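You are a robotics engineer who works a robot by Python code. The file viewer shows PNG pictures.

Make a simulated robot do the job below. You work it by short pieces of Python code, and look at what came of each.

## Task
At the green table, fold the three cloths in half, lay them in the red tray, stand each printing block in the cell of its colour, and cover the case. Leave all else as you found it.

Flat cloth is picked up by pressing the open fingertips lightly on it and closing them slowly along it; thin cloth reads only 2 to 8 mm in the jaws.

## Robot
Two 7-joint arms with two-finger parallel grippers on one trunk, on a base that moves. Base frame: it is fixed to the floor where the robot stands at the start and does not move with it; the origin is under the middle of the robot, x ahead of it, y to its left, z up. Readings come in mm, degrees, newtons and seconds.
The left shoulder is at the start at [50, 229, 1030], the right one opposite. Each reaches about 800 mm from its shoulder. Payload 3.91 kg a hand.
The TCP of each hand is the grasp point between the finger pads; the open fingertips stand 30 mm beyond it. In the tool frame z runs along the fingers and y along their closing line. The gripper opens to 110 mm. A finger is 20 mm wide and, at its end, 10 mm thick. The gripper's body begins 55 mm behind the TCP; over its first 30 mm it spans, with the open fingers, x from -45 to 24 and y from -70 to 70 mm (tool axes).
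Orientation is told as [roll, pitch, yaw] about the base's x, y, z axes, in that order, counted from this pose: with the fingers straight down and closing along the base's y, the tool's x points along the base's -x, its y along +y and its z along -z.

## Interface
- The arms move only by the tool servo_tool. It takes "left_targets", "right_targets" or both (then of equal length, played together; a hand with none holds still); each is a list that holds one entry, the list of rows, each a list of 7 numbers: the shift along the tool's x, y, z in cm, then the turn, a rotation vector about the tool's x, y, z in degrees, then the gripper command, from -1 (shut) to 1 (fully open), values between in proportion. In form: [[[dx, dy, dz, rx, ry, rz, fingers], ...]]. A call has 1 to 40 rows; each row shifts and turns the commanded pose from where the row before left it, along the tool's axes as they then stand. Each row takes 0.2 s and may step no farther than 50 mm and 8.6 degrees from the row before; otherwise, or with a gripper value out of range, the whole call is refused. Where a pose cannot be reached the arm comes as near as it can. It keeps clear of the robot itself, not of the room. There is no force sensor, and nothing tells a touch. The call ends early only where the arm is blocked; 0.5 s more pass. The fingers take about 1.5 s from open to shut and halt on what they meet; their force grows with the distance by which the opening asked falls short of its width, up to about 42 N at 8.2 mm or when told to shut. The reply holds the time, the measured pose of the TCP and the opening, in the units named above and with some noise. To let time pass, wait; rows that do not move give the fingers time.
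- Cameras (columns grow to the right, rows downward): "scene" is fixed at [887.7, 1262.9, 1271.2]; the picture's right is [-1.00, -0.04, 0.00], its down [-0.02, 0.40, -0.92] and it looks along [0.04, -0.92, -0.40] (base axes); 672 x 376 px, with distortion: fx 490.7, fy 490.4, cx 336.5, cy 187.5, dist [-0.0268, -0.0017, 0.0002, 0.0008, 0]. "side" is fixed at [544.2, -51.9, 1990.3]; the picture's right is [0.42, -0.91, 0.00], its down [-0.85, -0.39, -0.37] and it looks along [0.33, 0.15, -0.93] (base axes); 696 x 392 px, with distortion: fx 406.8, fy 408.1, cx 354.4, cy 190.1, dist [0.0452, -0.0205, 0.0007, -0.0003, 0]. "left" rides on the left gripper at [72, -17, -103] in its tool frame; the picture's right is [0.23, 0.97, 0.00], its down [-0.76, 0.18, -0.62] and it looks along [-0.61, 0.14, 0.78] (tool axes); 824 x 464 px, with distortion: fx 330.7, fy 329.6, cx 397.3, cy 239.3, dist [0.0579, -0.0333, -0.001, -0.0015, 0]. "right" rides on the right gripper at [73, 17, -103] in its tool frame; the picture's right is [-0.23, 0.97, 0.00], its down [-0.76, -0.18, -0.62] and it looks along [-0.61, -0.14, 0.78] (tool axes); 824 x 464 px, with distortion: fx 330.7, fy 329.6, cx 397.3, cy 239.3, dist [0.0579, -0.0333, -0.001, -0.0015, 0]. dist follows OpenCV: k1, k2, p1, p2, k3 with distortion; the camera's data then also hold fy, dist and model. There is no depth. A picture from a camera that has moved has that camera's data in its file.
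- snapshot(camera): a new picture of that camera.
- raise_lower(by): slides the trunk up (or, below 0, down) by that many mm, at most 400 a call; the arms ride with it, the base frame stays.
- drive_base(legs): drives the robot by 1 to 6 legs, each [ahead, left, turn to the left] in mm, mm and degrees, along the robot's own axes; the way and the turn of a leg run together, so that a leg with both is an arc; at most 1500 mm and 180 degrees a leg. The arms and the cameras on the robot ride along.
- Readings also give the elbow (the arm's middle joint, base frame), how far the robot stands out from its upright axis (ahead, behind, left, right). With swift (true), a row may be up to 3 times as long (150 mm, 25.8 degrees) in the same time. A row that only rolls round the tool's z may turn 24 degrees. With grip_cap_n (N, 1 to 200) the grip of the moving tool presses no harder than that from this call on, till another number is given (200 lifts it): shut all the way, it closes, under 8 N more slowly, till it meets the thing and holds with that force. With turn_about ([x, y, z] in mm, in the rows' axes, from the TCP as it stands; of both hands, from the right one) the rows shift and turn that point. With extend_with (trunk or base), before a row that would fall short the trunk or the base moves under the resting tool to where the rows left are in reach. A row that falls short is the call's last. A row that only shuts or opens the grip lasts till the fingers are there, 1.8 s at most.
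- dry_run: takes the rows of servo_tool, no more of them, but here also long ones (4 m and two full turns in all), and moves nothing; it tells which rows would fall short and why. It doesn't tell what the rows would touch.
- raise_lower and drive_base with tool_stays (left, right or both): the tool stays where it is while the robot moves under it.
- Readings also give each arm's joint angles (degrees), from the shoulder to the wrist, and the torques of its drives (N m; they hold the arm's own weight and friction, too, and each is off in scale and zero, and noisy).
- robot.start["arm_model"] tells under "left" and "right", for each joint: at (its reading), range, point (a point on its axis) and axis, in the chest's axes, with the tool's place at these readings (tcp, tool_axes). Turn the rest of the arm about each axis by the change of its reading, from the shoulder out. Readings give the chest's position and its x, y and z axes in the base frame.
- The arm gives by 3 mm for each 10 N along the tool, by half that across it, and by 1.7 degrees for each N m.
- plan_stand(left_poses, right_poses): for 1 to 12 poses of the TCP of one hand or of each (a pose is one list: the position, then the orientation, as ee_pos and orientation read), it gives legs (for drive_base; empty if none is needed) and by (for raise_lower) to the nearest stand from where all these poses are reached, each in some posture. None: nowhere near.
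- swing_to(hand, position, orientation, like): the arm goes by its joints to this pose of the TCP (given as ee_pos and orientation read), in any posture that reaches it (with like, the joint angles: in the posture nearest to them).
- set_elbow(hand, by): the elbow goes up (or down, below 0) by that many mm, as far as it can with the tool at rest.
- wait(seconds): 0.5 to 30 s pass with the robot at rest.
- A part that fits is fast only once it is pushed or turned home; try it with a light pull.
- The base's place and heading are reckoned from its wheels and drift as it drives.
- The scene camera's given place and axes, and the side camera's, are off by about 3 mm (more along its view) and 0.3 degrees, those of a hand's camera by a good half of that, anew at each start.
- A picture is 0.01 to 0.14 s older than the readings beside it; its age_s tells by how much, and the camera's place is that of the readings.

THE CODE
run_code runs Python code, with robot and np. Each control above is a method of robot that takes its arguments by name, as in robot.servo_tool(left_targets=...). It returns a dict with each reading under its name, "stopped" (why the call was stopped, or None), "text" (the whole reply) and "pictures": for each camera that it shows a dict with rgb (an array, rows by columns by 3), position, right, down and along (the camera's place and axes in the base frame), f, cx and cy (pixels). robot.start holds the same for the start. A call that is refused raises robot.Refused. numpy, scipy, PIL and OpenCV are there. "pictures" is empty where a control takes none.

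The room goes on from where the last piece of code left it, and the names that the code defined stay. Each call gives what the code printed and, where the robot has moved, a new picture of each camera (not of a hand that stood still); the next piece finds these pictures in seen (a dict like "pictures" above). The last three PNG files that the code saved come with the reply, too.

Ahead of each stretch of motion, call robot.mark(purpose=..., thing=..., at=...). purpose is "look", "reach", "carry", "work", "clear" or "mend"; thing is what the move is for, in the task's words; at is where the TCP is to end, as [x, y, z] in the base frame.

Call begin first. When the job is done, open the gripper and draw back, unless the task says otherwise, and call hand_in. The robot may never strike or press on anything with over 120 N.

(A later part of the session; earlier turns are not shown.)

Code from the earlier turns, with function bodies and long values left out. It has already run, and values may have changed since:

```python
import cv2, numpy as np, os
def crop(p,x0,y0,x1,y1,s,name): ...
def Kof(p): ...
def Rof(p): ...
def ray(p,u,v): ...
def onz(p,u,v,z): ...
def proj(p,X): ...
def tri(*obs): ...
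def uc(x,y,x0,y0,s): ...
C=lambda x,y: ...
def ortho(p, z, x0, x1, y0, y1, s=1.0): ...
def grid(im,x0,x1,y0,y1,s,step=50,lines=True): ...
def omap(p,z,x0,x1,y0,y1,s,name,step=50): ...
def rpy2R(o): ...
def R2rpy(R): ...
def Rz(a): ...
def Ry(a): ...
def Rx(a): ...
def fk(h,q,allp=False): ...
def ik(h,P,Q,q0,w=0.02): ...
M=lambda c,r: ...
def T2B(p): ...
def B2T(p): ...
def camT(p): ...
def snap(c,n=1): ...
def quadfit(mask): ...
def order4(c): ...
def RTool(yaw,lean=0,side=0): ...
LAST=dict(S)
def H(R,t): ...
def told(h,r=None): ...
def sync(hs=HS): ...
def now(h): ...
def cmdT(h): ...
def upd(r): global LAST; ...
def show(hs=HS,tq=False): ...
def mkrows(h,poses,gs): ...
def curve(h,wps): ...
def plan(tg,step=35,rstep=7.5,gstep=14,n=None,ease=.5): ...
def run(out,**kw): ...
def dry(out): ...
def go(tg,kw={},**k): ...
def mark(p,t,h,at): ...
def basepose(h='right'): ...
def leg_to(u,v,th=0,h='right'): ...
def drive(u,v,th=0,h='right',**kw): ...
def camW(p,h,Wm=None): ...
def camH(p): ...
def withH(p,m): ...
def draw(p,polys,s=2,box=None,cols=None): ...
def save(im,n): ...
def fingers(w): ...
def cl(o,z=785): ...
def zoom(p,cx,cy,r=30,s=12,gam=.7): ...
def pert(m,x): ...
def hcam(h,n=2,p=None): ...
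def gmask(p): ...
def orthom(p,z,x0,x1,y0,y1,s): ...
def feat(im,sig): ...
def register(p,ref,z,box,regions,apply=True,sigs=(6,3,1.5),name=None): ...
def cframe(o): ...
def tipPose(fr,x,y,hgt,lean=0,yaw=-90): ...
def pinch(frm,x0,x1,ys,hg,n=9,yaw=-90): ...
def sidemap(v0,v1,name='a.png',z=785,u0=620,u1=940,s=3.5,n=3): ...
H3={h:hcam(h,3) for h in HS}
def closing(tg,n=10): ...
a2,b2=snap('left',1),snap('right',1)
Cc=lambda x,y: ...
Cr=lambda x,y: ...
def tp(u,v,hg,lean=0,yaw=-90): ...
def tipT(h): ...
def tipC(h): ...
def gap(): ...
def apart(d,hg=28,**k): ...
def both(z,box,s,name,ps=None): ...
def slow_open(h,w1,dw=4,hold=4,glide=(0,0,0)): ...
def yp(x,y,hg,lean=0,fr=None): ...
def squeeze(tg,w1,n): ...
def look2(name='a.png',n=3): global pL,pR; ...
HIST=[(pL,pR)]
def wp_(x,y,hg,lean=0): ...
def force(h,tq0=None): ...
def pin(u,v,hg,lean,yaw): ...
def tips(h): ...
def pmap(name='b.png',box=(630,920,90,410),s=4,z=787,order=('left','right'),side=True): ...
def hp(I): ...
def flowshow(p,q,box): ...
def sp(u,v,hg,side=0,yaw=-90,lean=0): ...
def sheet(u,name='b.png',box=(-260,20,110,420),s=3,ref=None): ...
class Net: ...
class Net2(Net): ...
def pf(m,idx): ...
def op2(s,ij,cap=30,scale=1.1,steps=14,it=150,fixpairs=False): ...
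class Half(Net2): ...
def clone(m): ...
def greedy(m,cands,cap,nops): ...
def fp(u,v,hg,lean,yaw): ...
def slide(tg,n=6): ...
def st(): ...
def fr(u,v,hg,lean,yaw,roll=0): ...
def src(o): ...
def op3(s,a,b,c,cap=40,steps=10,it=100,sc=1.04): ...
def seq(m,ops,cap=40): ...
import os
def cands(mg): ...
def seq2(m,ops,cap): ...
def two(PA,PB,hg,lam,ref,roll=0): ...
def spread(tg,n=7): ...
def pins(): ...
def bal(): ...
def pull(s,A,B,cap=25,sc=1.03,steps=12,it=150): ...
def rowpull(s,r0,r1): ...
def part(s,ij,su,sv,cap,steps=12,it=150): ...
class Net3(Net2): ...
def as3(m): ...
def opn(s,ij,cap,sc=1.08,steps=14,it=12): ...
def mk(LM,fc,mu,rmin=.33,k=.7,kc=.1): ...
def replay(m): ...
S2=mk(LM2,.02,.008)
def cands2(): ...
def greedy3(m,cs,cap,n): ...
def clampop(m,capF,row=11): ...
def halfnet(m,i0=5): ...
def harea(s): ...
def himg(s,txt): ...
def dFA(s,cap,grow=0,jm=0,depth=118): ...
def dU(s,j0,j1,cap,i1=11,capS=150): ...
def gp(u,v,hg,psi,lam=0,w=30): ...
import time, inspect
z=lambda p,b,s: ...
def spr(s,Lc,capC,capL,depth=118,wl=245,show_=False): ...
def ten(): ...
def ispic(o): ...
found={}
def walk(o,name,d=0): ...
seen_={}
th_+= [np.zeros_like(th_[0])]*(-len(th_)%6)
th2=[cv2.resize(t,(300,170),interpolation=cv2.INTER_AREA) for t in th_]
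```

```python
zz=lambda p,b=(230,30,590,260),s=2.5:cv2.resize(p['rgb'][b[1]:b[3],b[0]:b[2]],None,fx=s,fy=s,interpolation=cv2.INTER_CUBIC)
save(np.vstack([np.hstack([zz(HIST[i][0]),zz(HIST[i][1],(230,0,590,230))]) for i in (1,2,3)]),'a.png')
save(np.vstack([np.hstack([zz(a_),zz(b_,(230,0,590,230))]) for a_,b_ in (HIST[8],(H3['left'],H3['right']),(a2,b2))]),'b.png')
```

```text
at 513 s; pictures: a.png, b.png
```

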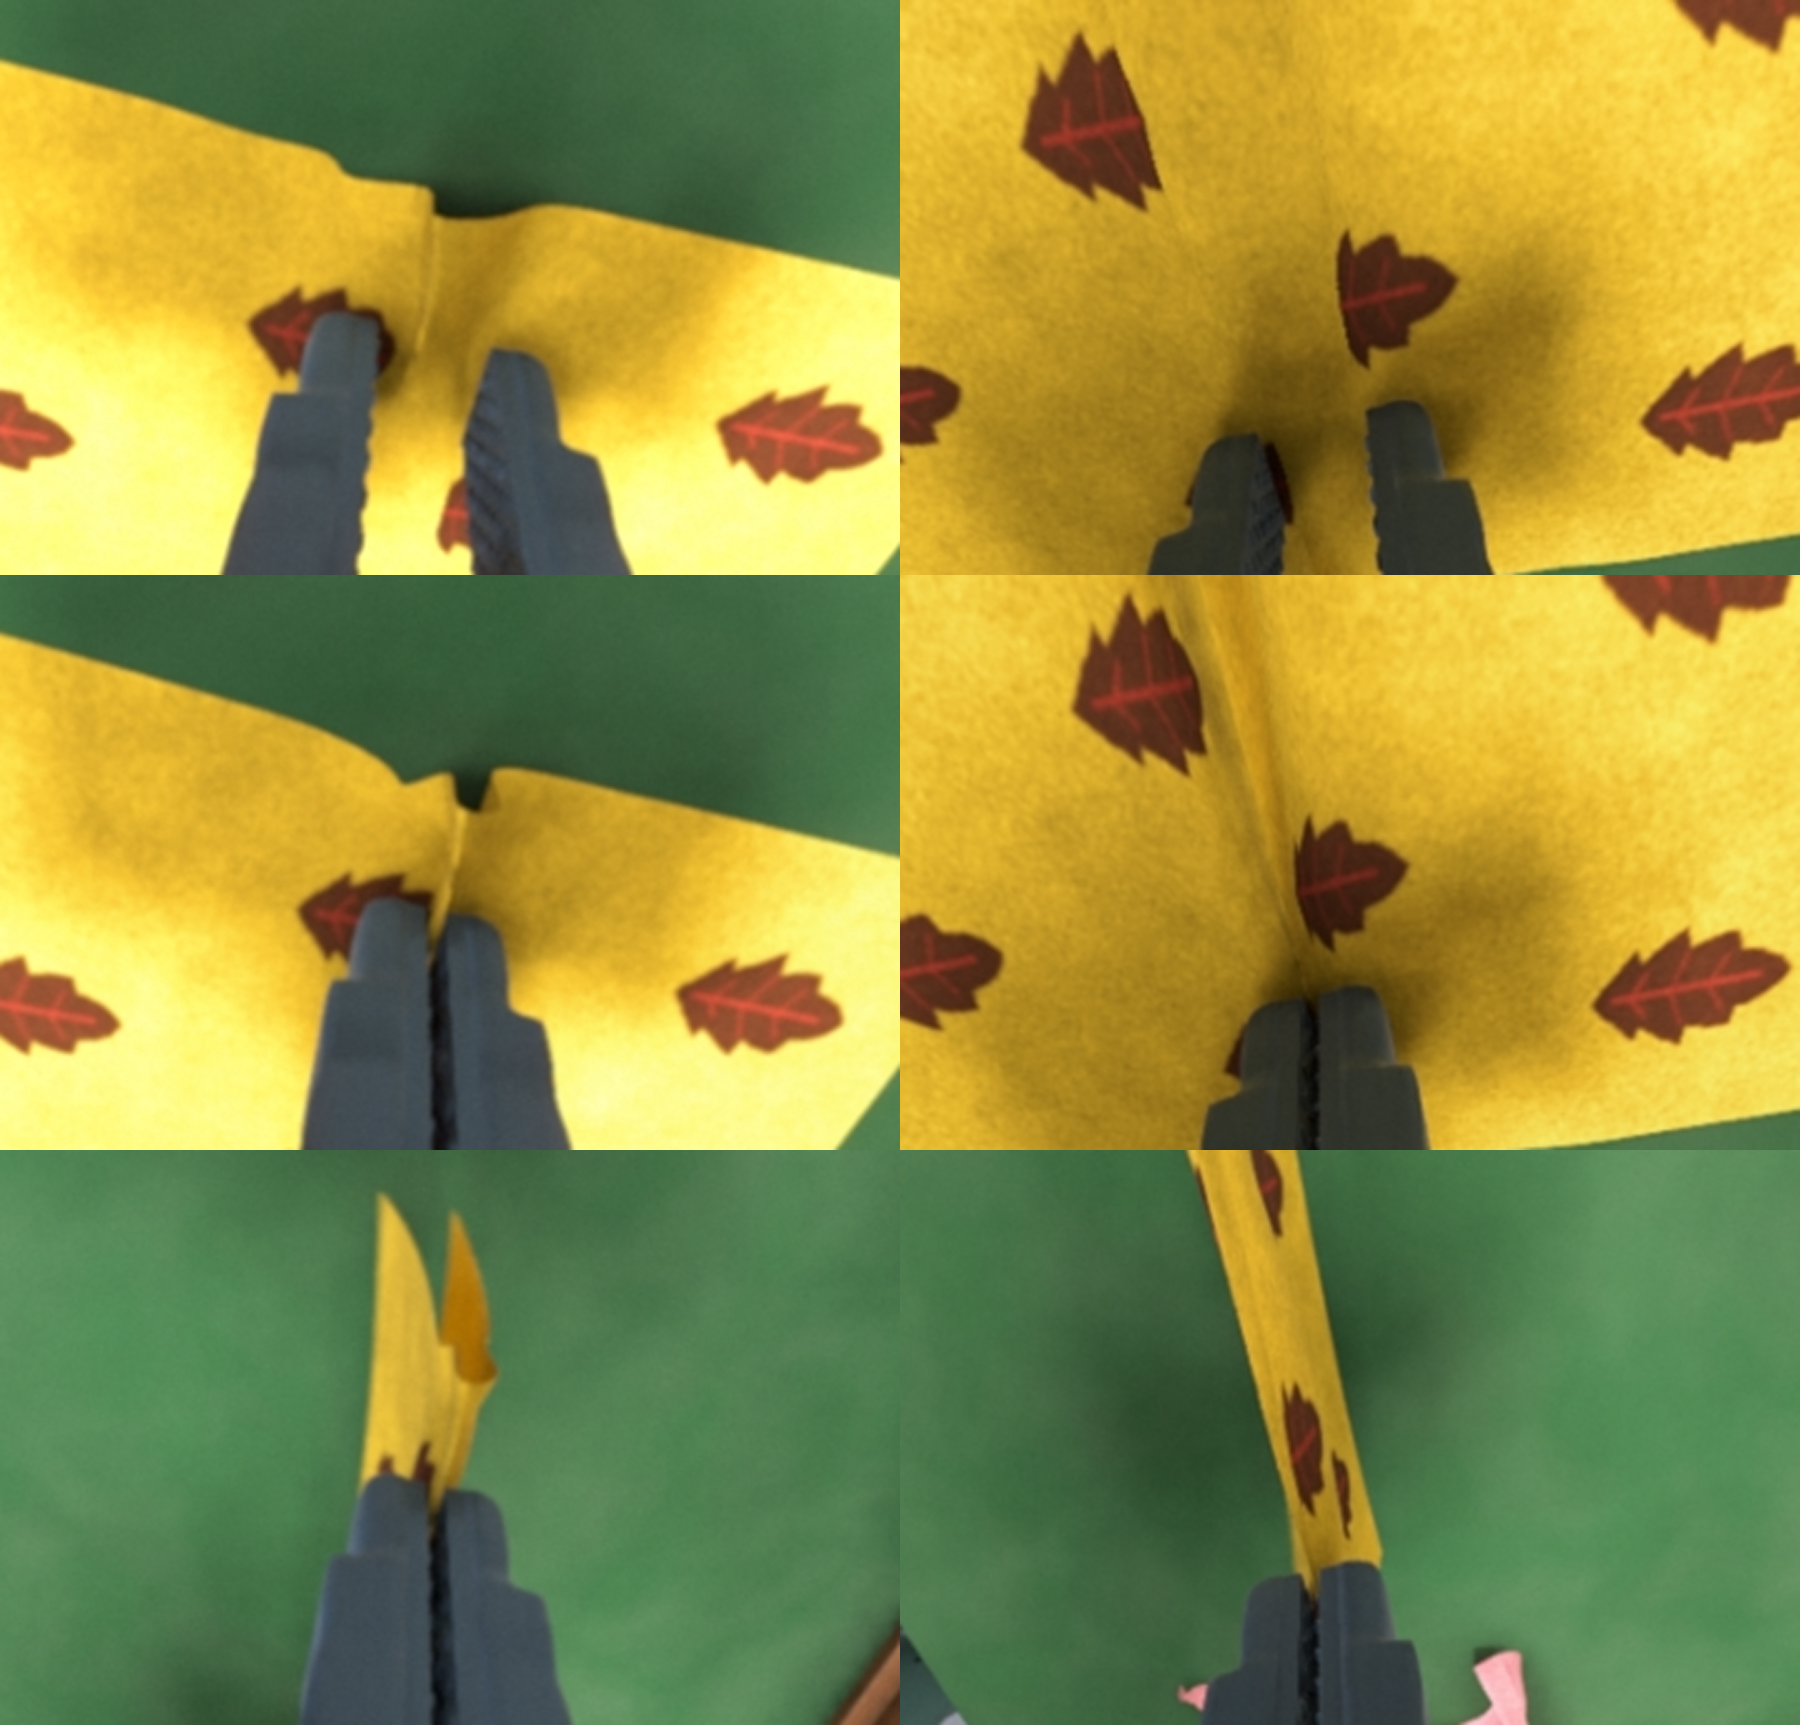

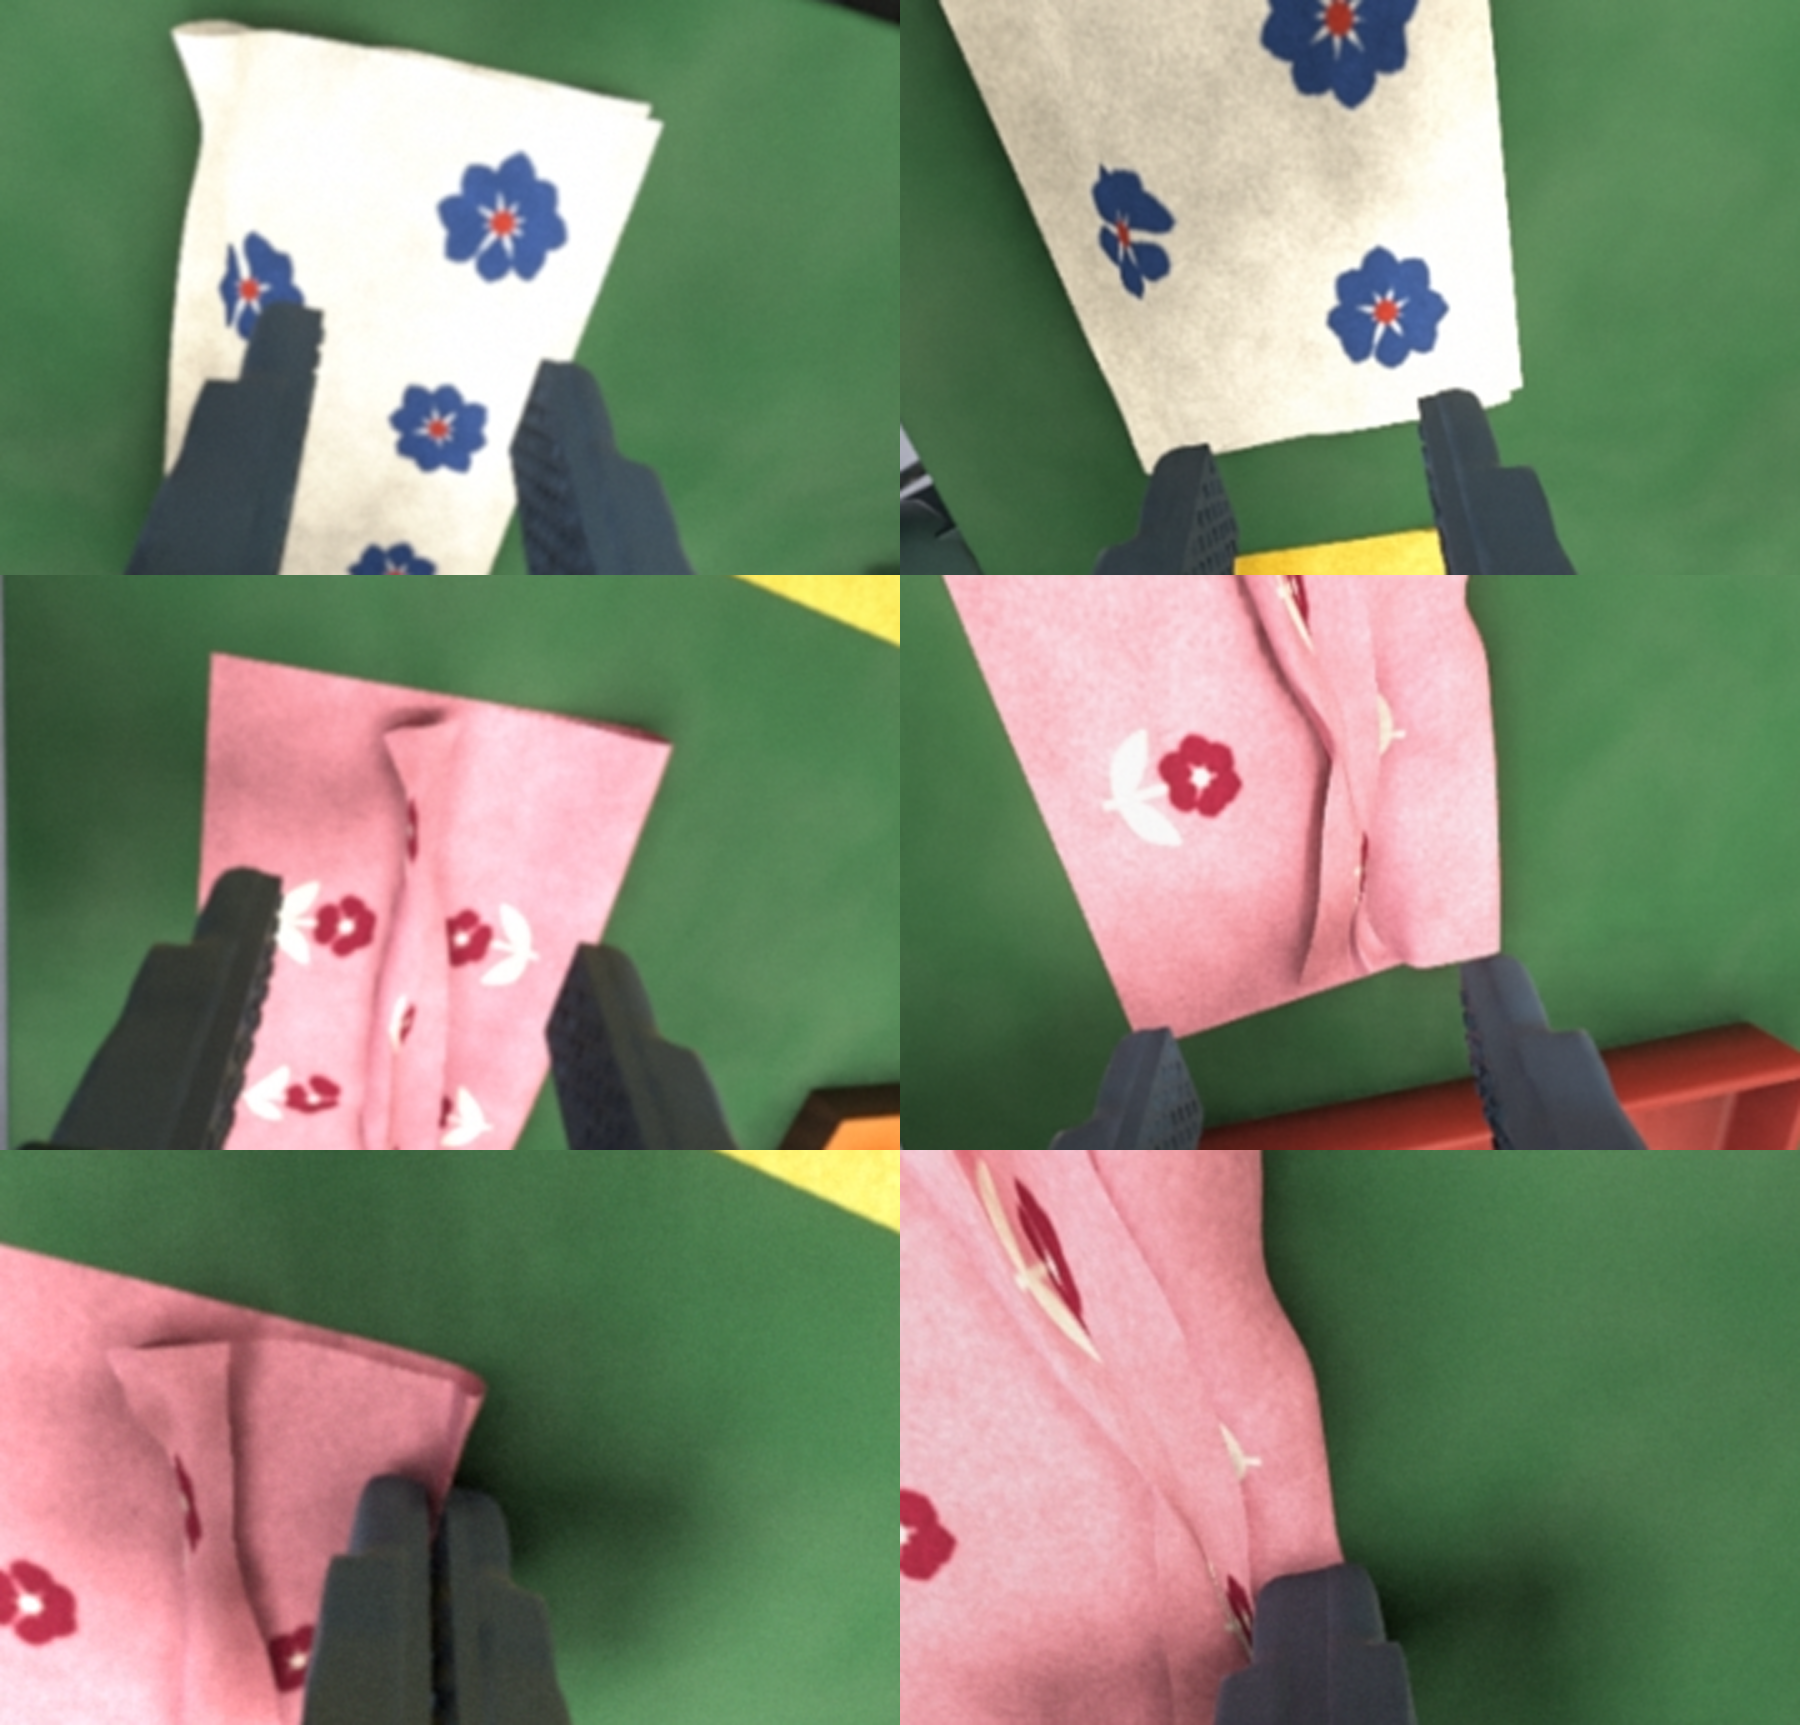

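```python
for dv_ in (14,9,4,-1,-6,-11):
    slide({'left':gp(815,350+dv_,62,-90,0,0),'right':gp(815,122-dv_,62,-90,0,0)},n=1);t_=ten();print([float(x) for x in t_],LAST['left_width'],LAST['right_width'])
    if (t_[1]-t_[2])/2<.3: break
st()
```

```text
[250.7, 8.9, -10.4, 3.6, -1.7] 1.8 1.8
[244.0, 4.6, -4.8, 1.8, -0.3] 1.8 1.8
[237.3, -0.3, -1.2, 0.5, 1.7] 1.8 1.8
[226.6, -0.8, -2.1, 0.9, 1.5] 1.8 1.8
[215.8, 0.2, -1.3, 1.3, 1.1] 1.8 1.8
[205.4, -1.6, -0.9, 1.6, 1.0] 1.8 1.8
left T [815.  340.  876.6] rpy [  0.    0.1 -89.9] lag [ 0.   1.  -0.4] w 1.8 q [ 81.9  27.  -83.7  89.9  82.6 -92.7 -26.7] elb [ 662.  598. 1056.] 
right T [815.5 134.6 877.8] rpy [  0.   -0.2 -89.9] lag [0.5 1.6 0.8] w 1.8 q [ 88.8  30.6 -93.   92.2 -91.2  86.6 -28.3] elb [ 656. -119. 1087.] 
t 517.0 chest [ 329.2  250.4 1093.9]
F [-2.6 -1.6  3.6] [ 1.6 -0.9 -4.3]
at 517 s; pictures: scene, right, left, side, a.png, b.png
```

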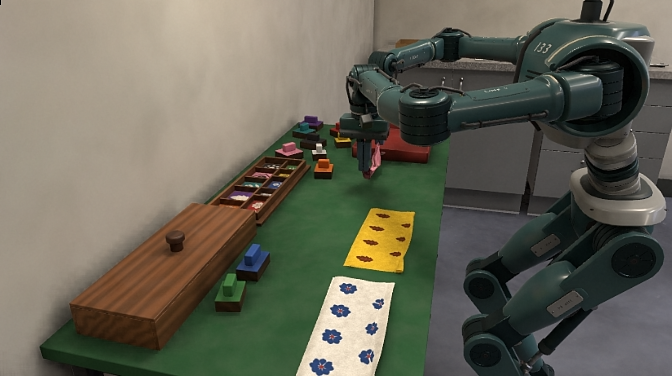

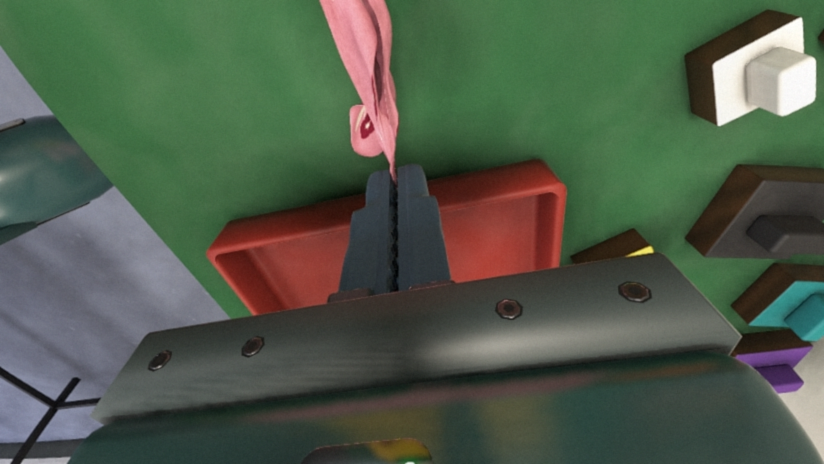

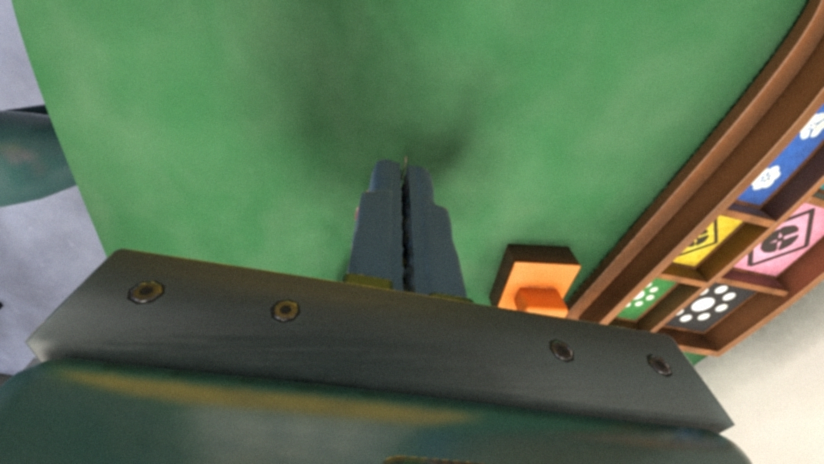

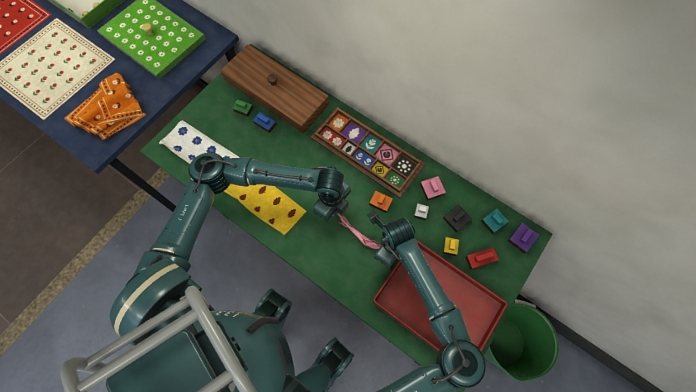

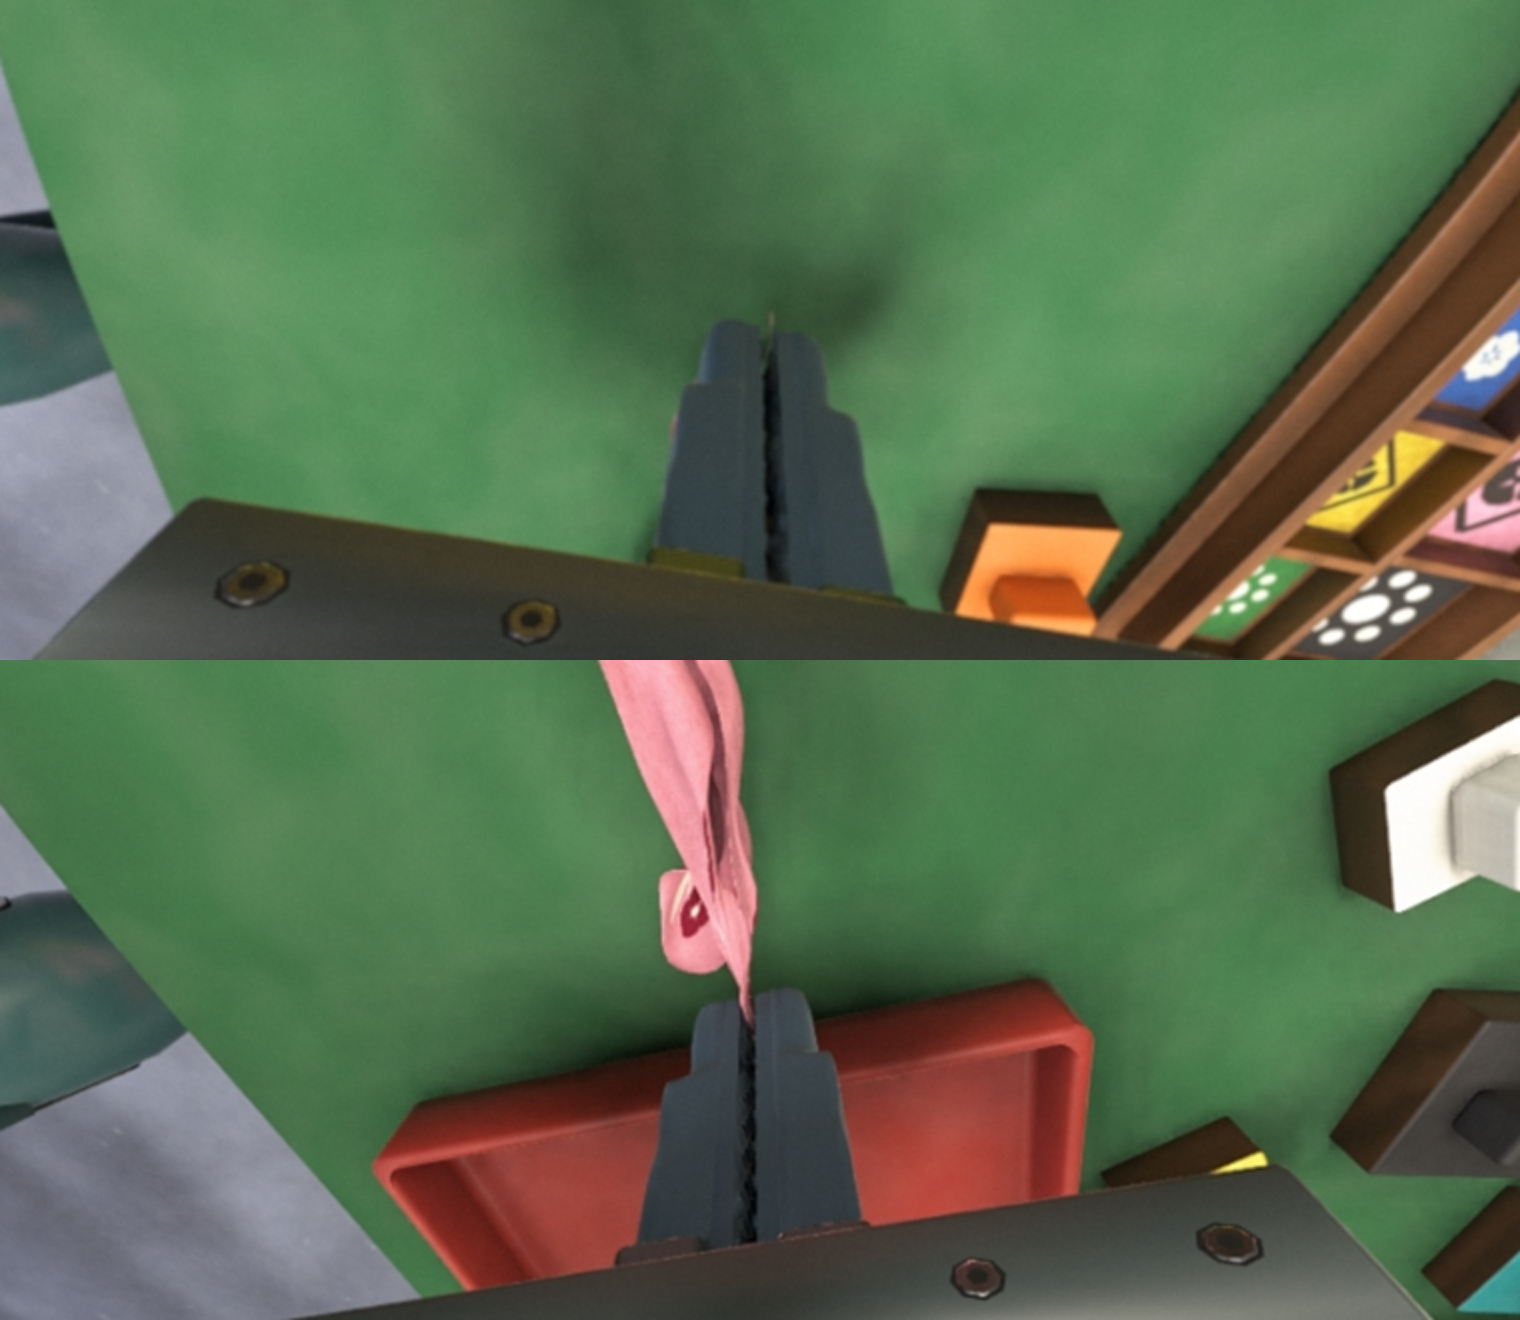

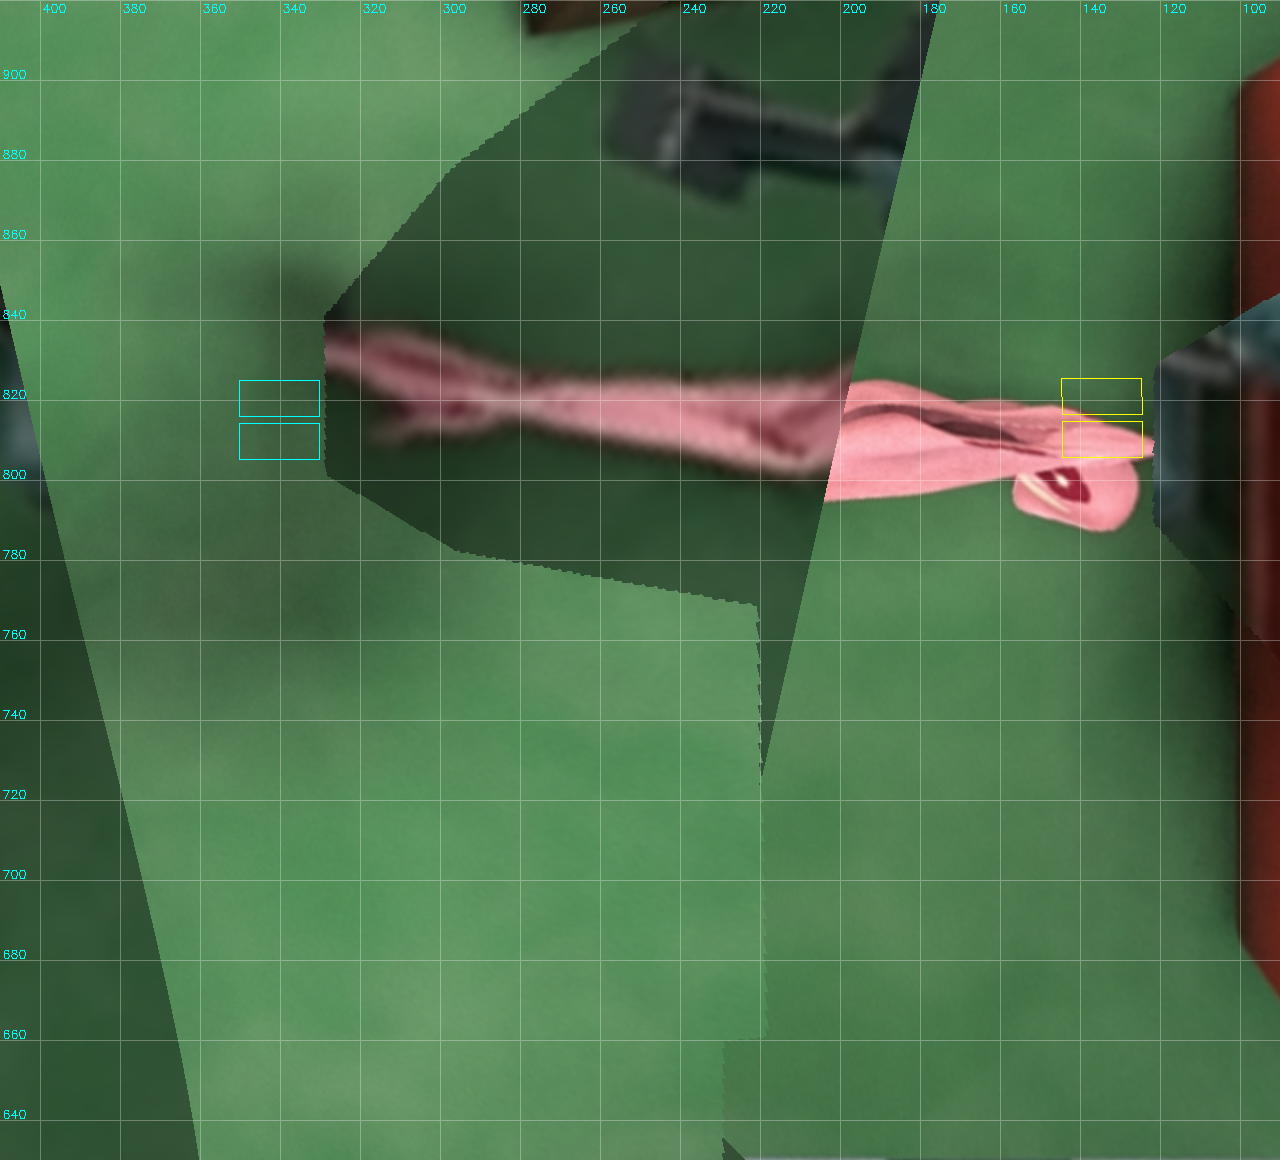

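```python
t0=time.time();print(Net3.KL)
hb=halfnet(as3(S2),6);hb.L0=hb.L0*1.07;hb.KL=.8;hb.k=.63;hb.rmin=.2;hb.r=np.minimum(hb.r,hb.L0)
PT={'CL':(11,0),'CR':(11,11),'ML':(6,0),'MR':(6,11),'SL':(8,0),'SR':(8,11),'Cm':(11,5),'Mm':(6,5),'Ca':(11,3),'Ma':(6,3),'Cb':(11,8),'Mb':(6,8)}
def pull2(s,a,b,Lx=None,sc=1.08,steps=10):
    idx=np.array([s.I(*PT[a]),s.I(*PT[b])]);p0=s.x[idx].copy();e=p0[1]-p0[0];l=np.linalg.norm(e);e/=l;c=p0.mean(0)
    Lx=Lx or sc*np.linalg.norm(s.X[idx[0]]-s.X[idx[1]])
    for q in np.linspace(l,Lx,steps+1)[1:]:
        tg=np.array([c-e*q/2,c+e*q/2]);s.step(idx,tg,1e3,20)
    F=50*np.linalg.norm(s.x[idx]-tg,axis=1).mean();s.step(idx,tg,0,40);return F
print(pull2(hb,'CL','CR',268),np.linalg.norm(hb.x[hb.I(11,0)]-hb.x[hb.I(11,11)]))
seqs=[['ML-MR','CL-ML','CR-MR'],['CL-ML','CR-MR','SL-SR'],['CL-MR','CR-ML','CL-ML','CR-MR'],['ML-MR','CL-ML','CR-MR','SL-SR'],['CL-ML','CR-MR','ML-MR','CL-CR']]
ims=[]
for sq in seqs:
    s_=clone(hb);row=[himg(s_,'now')]
    for o in sq:
        F=pull2(s_,*o.split('-'));row.append(himg(s_,f'{o} F{F:.0f}'))
    row+=[np.full_like(row[0],255)]*(5-len(row));ims.append(np.hstack(row)[:260])
save(np.vstack(ims),'c.png');print(time.time()-t0)
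```

```text
150.0
10.742227437537672 238.82000853689934
0.963709831237793
at 517 s; pictures: c.png
```

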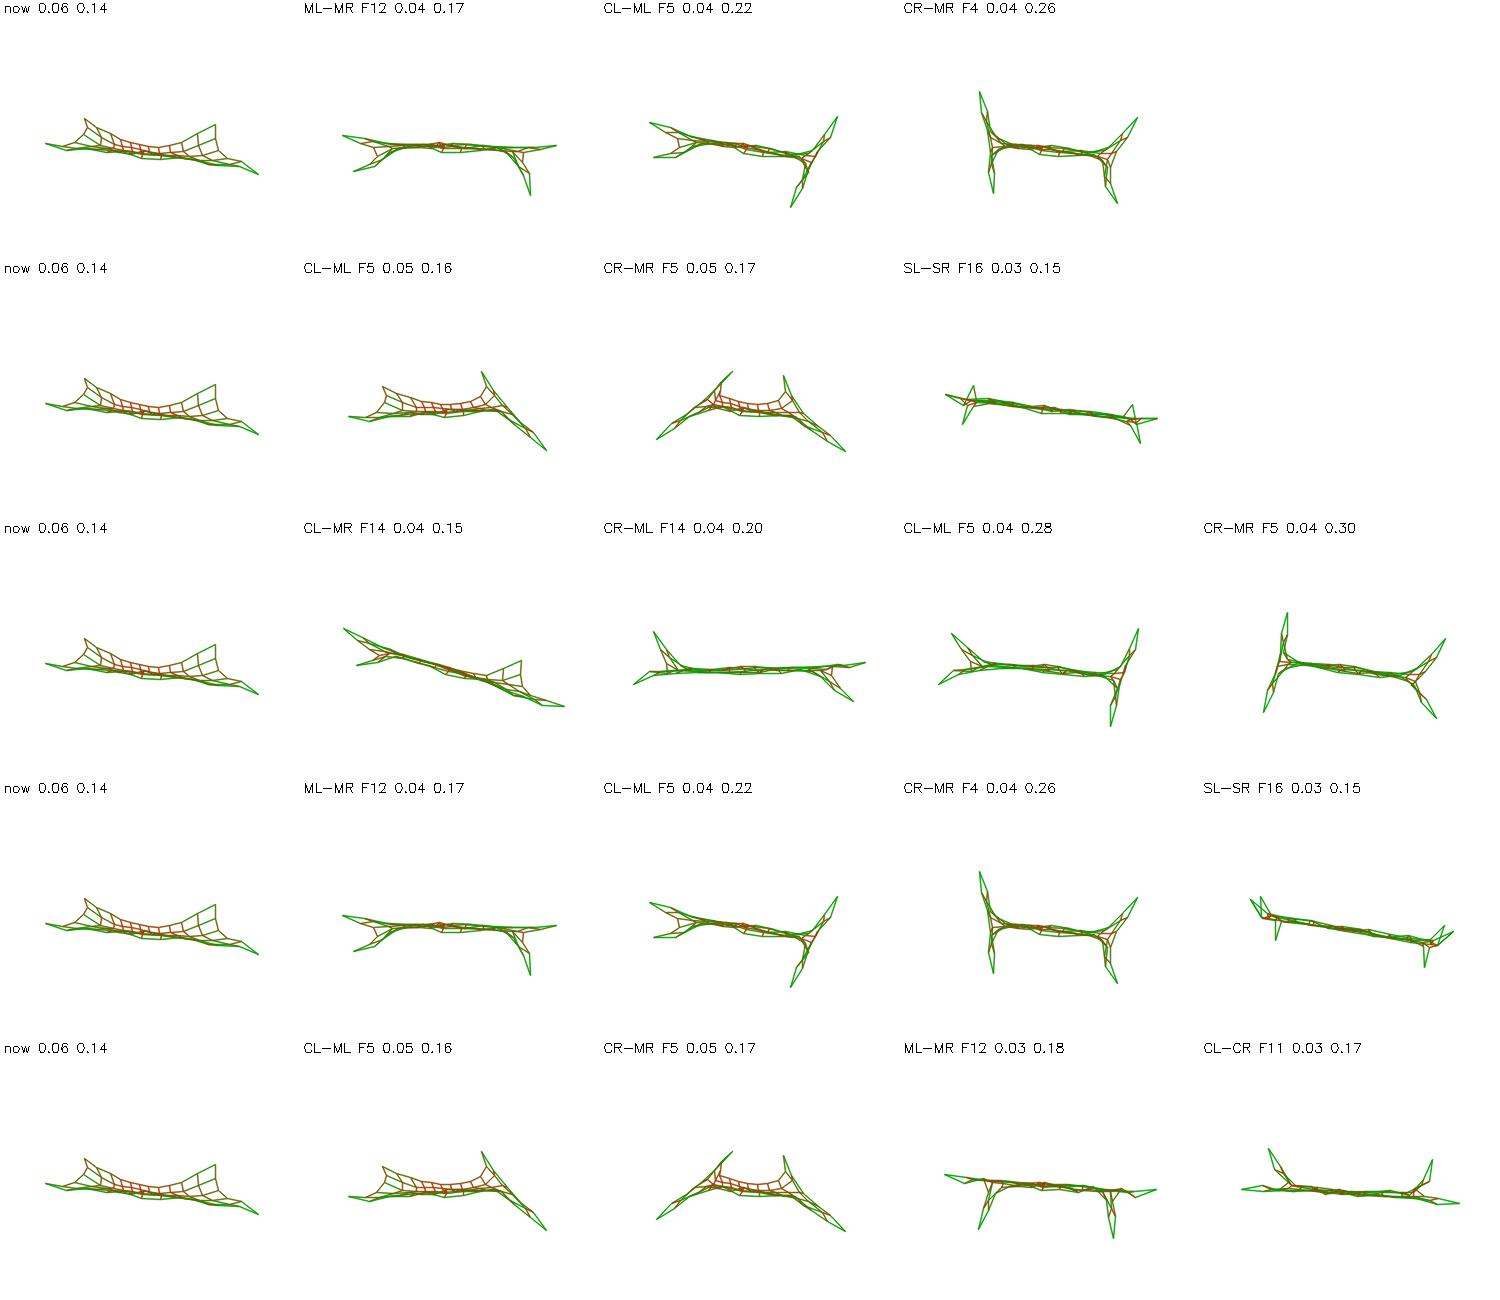

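```python
mark('mend','pink cloth','right',gp(815,95,62,-90)[0])
for dv_,n_ in ((9,3),(14,1),(19,1),(23,1),(27,1),(31,1)):
    slide({'left':gp(815,350+dv_,62,-90,0,0),'right':gp(815,122-dv_,62,-90,0,0)},n=n_);t_=ten();print([float(x) for x in t_],LAST['left_width'],LAST['right_width'])
    if (t_[1]-t_[2])/2>21: break
look2('a.png')
```

```text
[243.1, 3.9, -5.3, 3.0, 0.1] 1.8 1.8
[249.6, 11.2, -9.3, 4.6, -1.8] 1.8 1.8
[254.4, 16.2, -15.1, 7.1, -4.5] 1.8 1.8
[261.3, 19.3, -16.4, 7.6, -5.1] 1.8 1.8
[268.0, 20.9, -17.5, 8.2, -5.8] 1.8 1.8
[274.5, 22.8, -19.5, 9.0, -6.5] 1.8 1.8
at 522 s; pictures: scene, right, left, side, a.png
```

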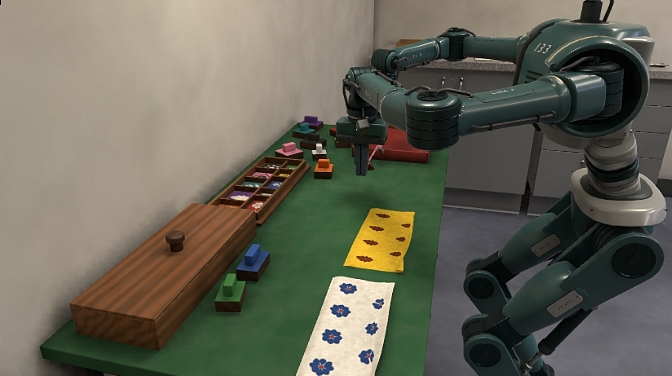

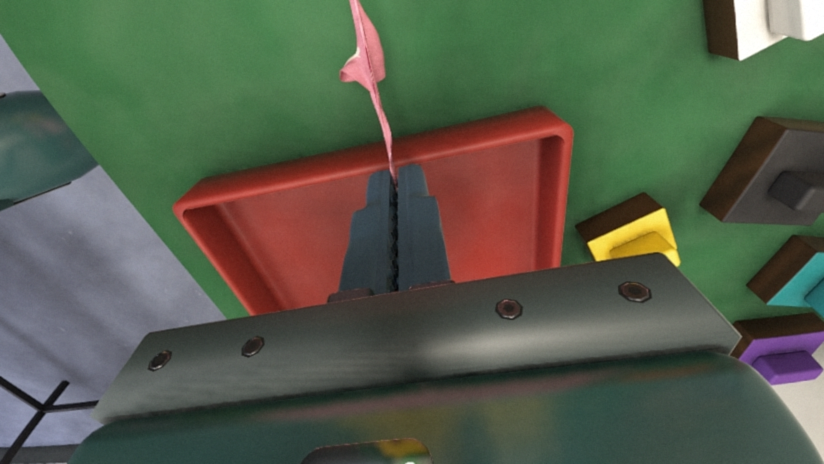

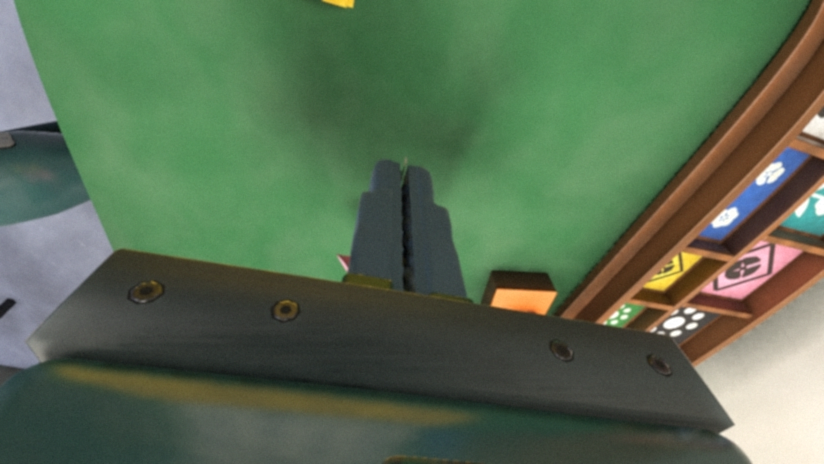

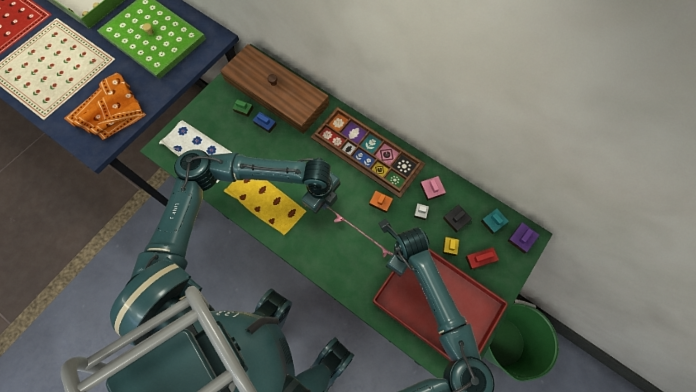

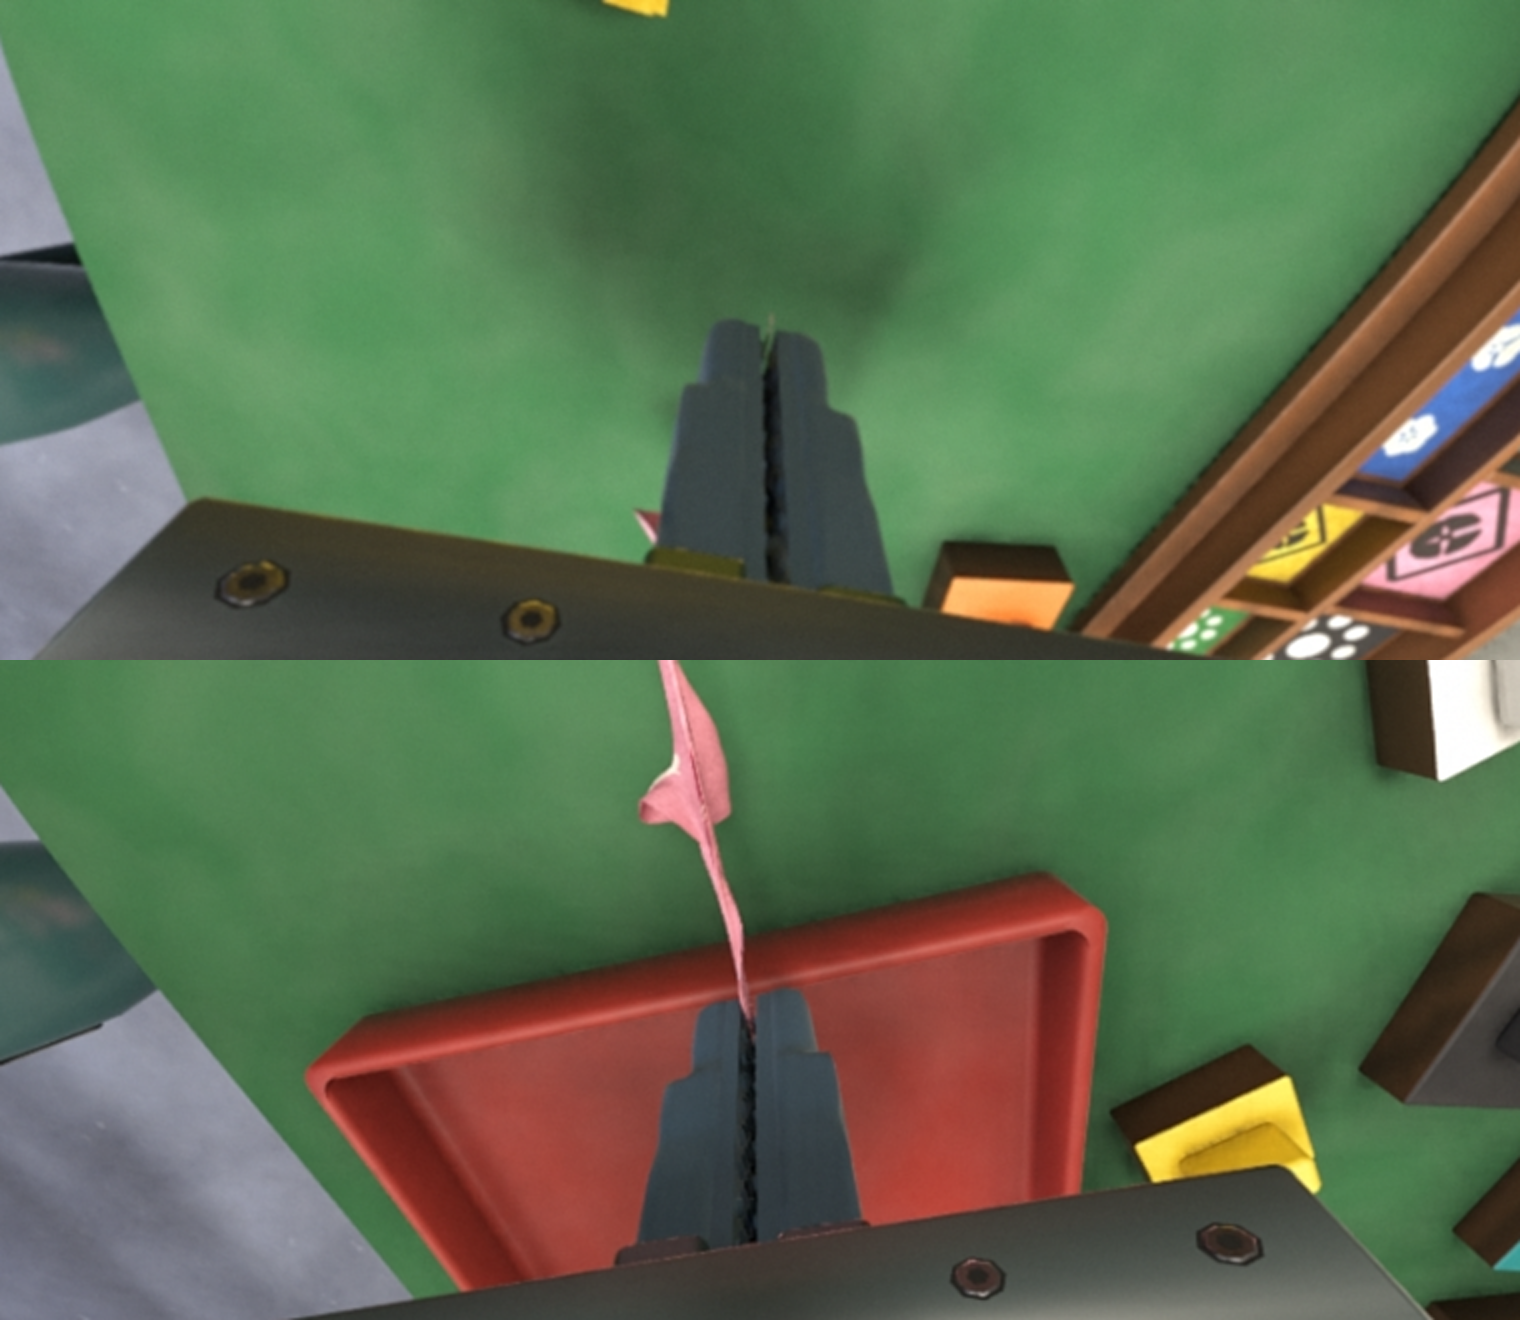

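```python
for dv_,n_ in ((22,1),(15,1),(11,1),(8,1),(5,1)):
    slide({'left':gp(815,350+dv_,62,-90,0,0),'right':gp(815,122-dv_,62,-90,0,0)},n=n_);t_=ten();upd(robot.wait(seconds=.5));t2=ten();print([float(x) for x in t_],[float(x) for x in t2])
    if t_[1]-t_[2]+t2[1]-t2[2]<3: break
st()
```

```text
[266.8, 9.9, -7.7, 3.9, -1.3] [266.8, 9.0, -8.5, 3.7, -1.5]
[259.0, 0.2, -2.6, 0.8, 1.7] [258.6, 0.0, -2.1, 0.8, 1.3]
[250.5, -0.4, -1.4, 0.9, 1.4] [250.3, 0.1, -1.6, 1.0, 1.3]
left T [815.2 362.3 877.1] rpy [  0.1   0.1 -89.9] lag [0.2 1.3 0.1] w 1.8 q [ 82.4  30.5 -84.2  91.6  83.4 -92.1 -28.6] elb [ 654.  616. 1058.] 
right T [815.5 112.  877.9] rpy [ -0.1  -0.1 -89.9] lag [0.5 1.  0.9] w 1.8 q [ 88.6  34.1 -92.6  93.7 -91.4  86.8 -30.4] elb [ 648. -136. 1086.] 
t 525.3 chest [ 329.2  250.3 1093.3]
F [-1.7  0.1  2.2] [ 1.4 -1.6 -4. ]
at 525 s; pictures: scene, right, left, side, a.png, b.png
```

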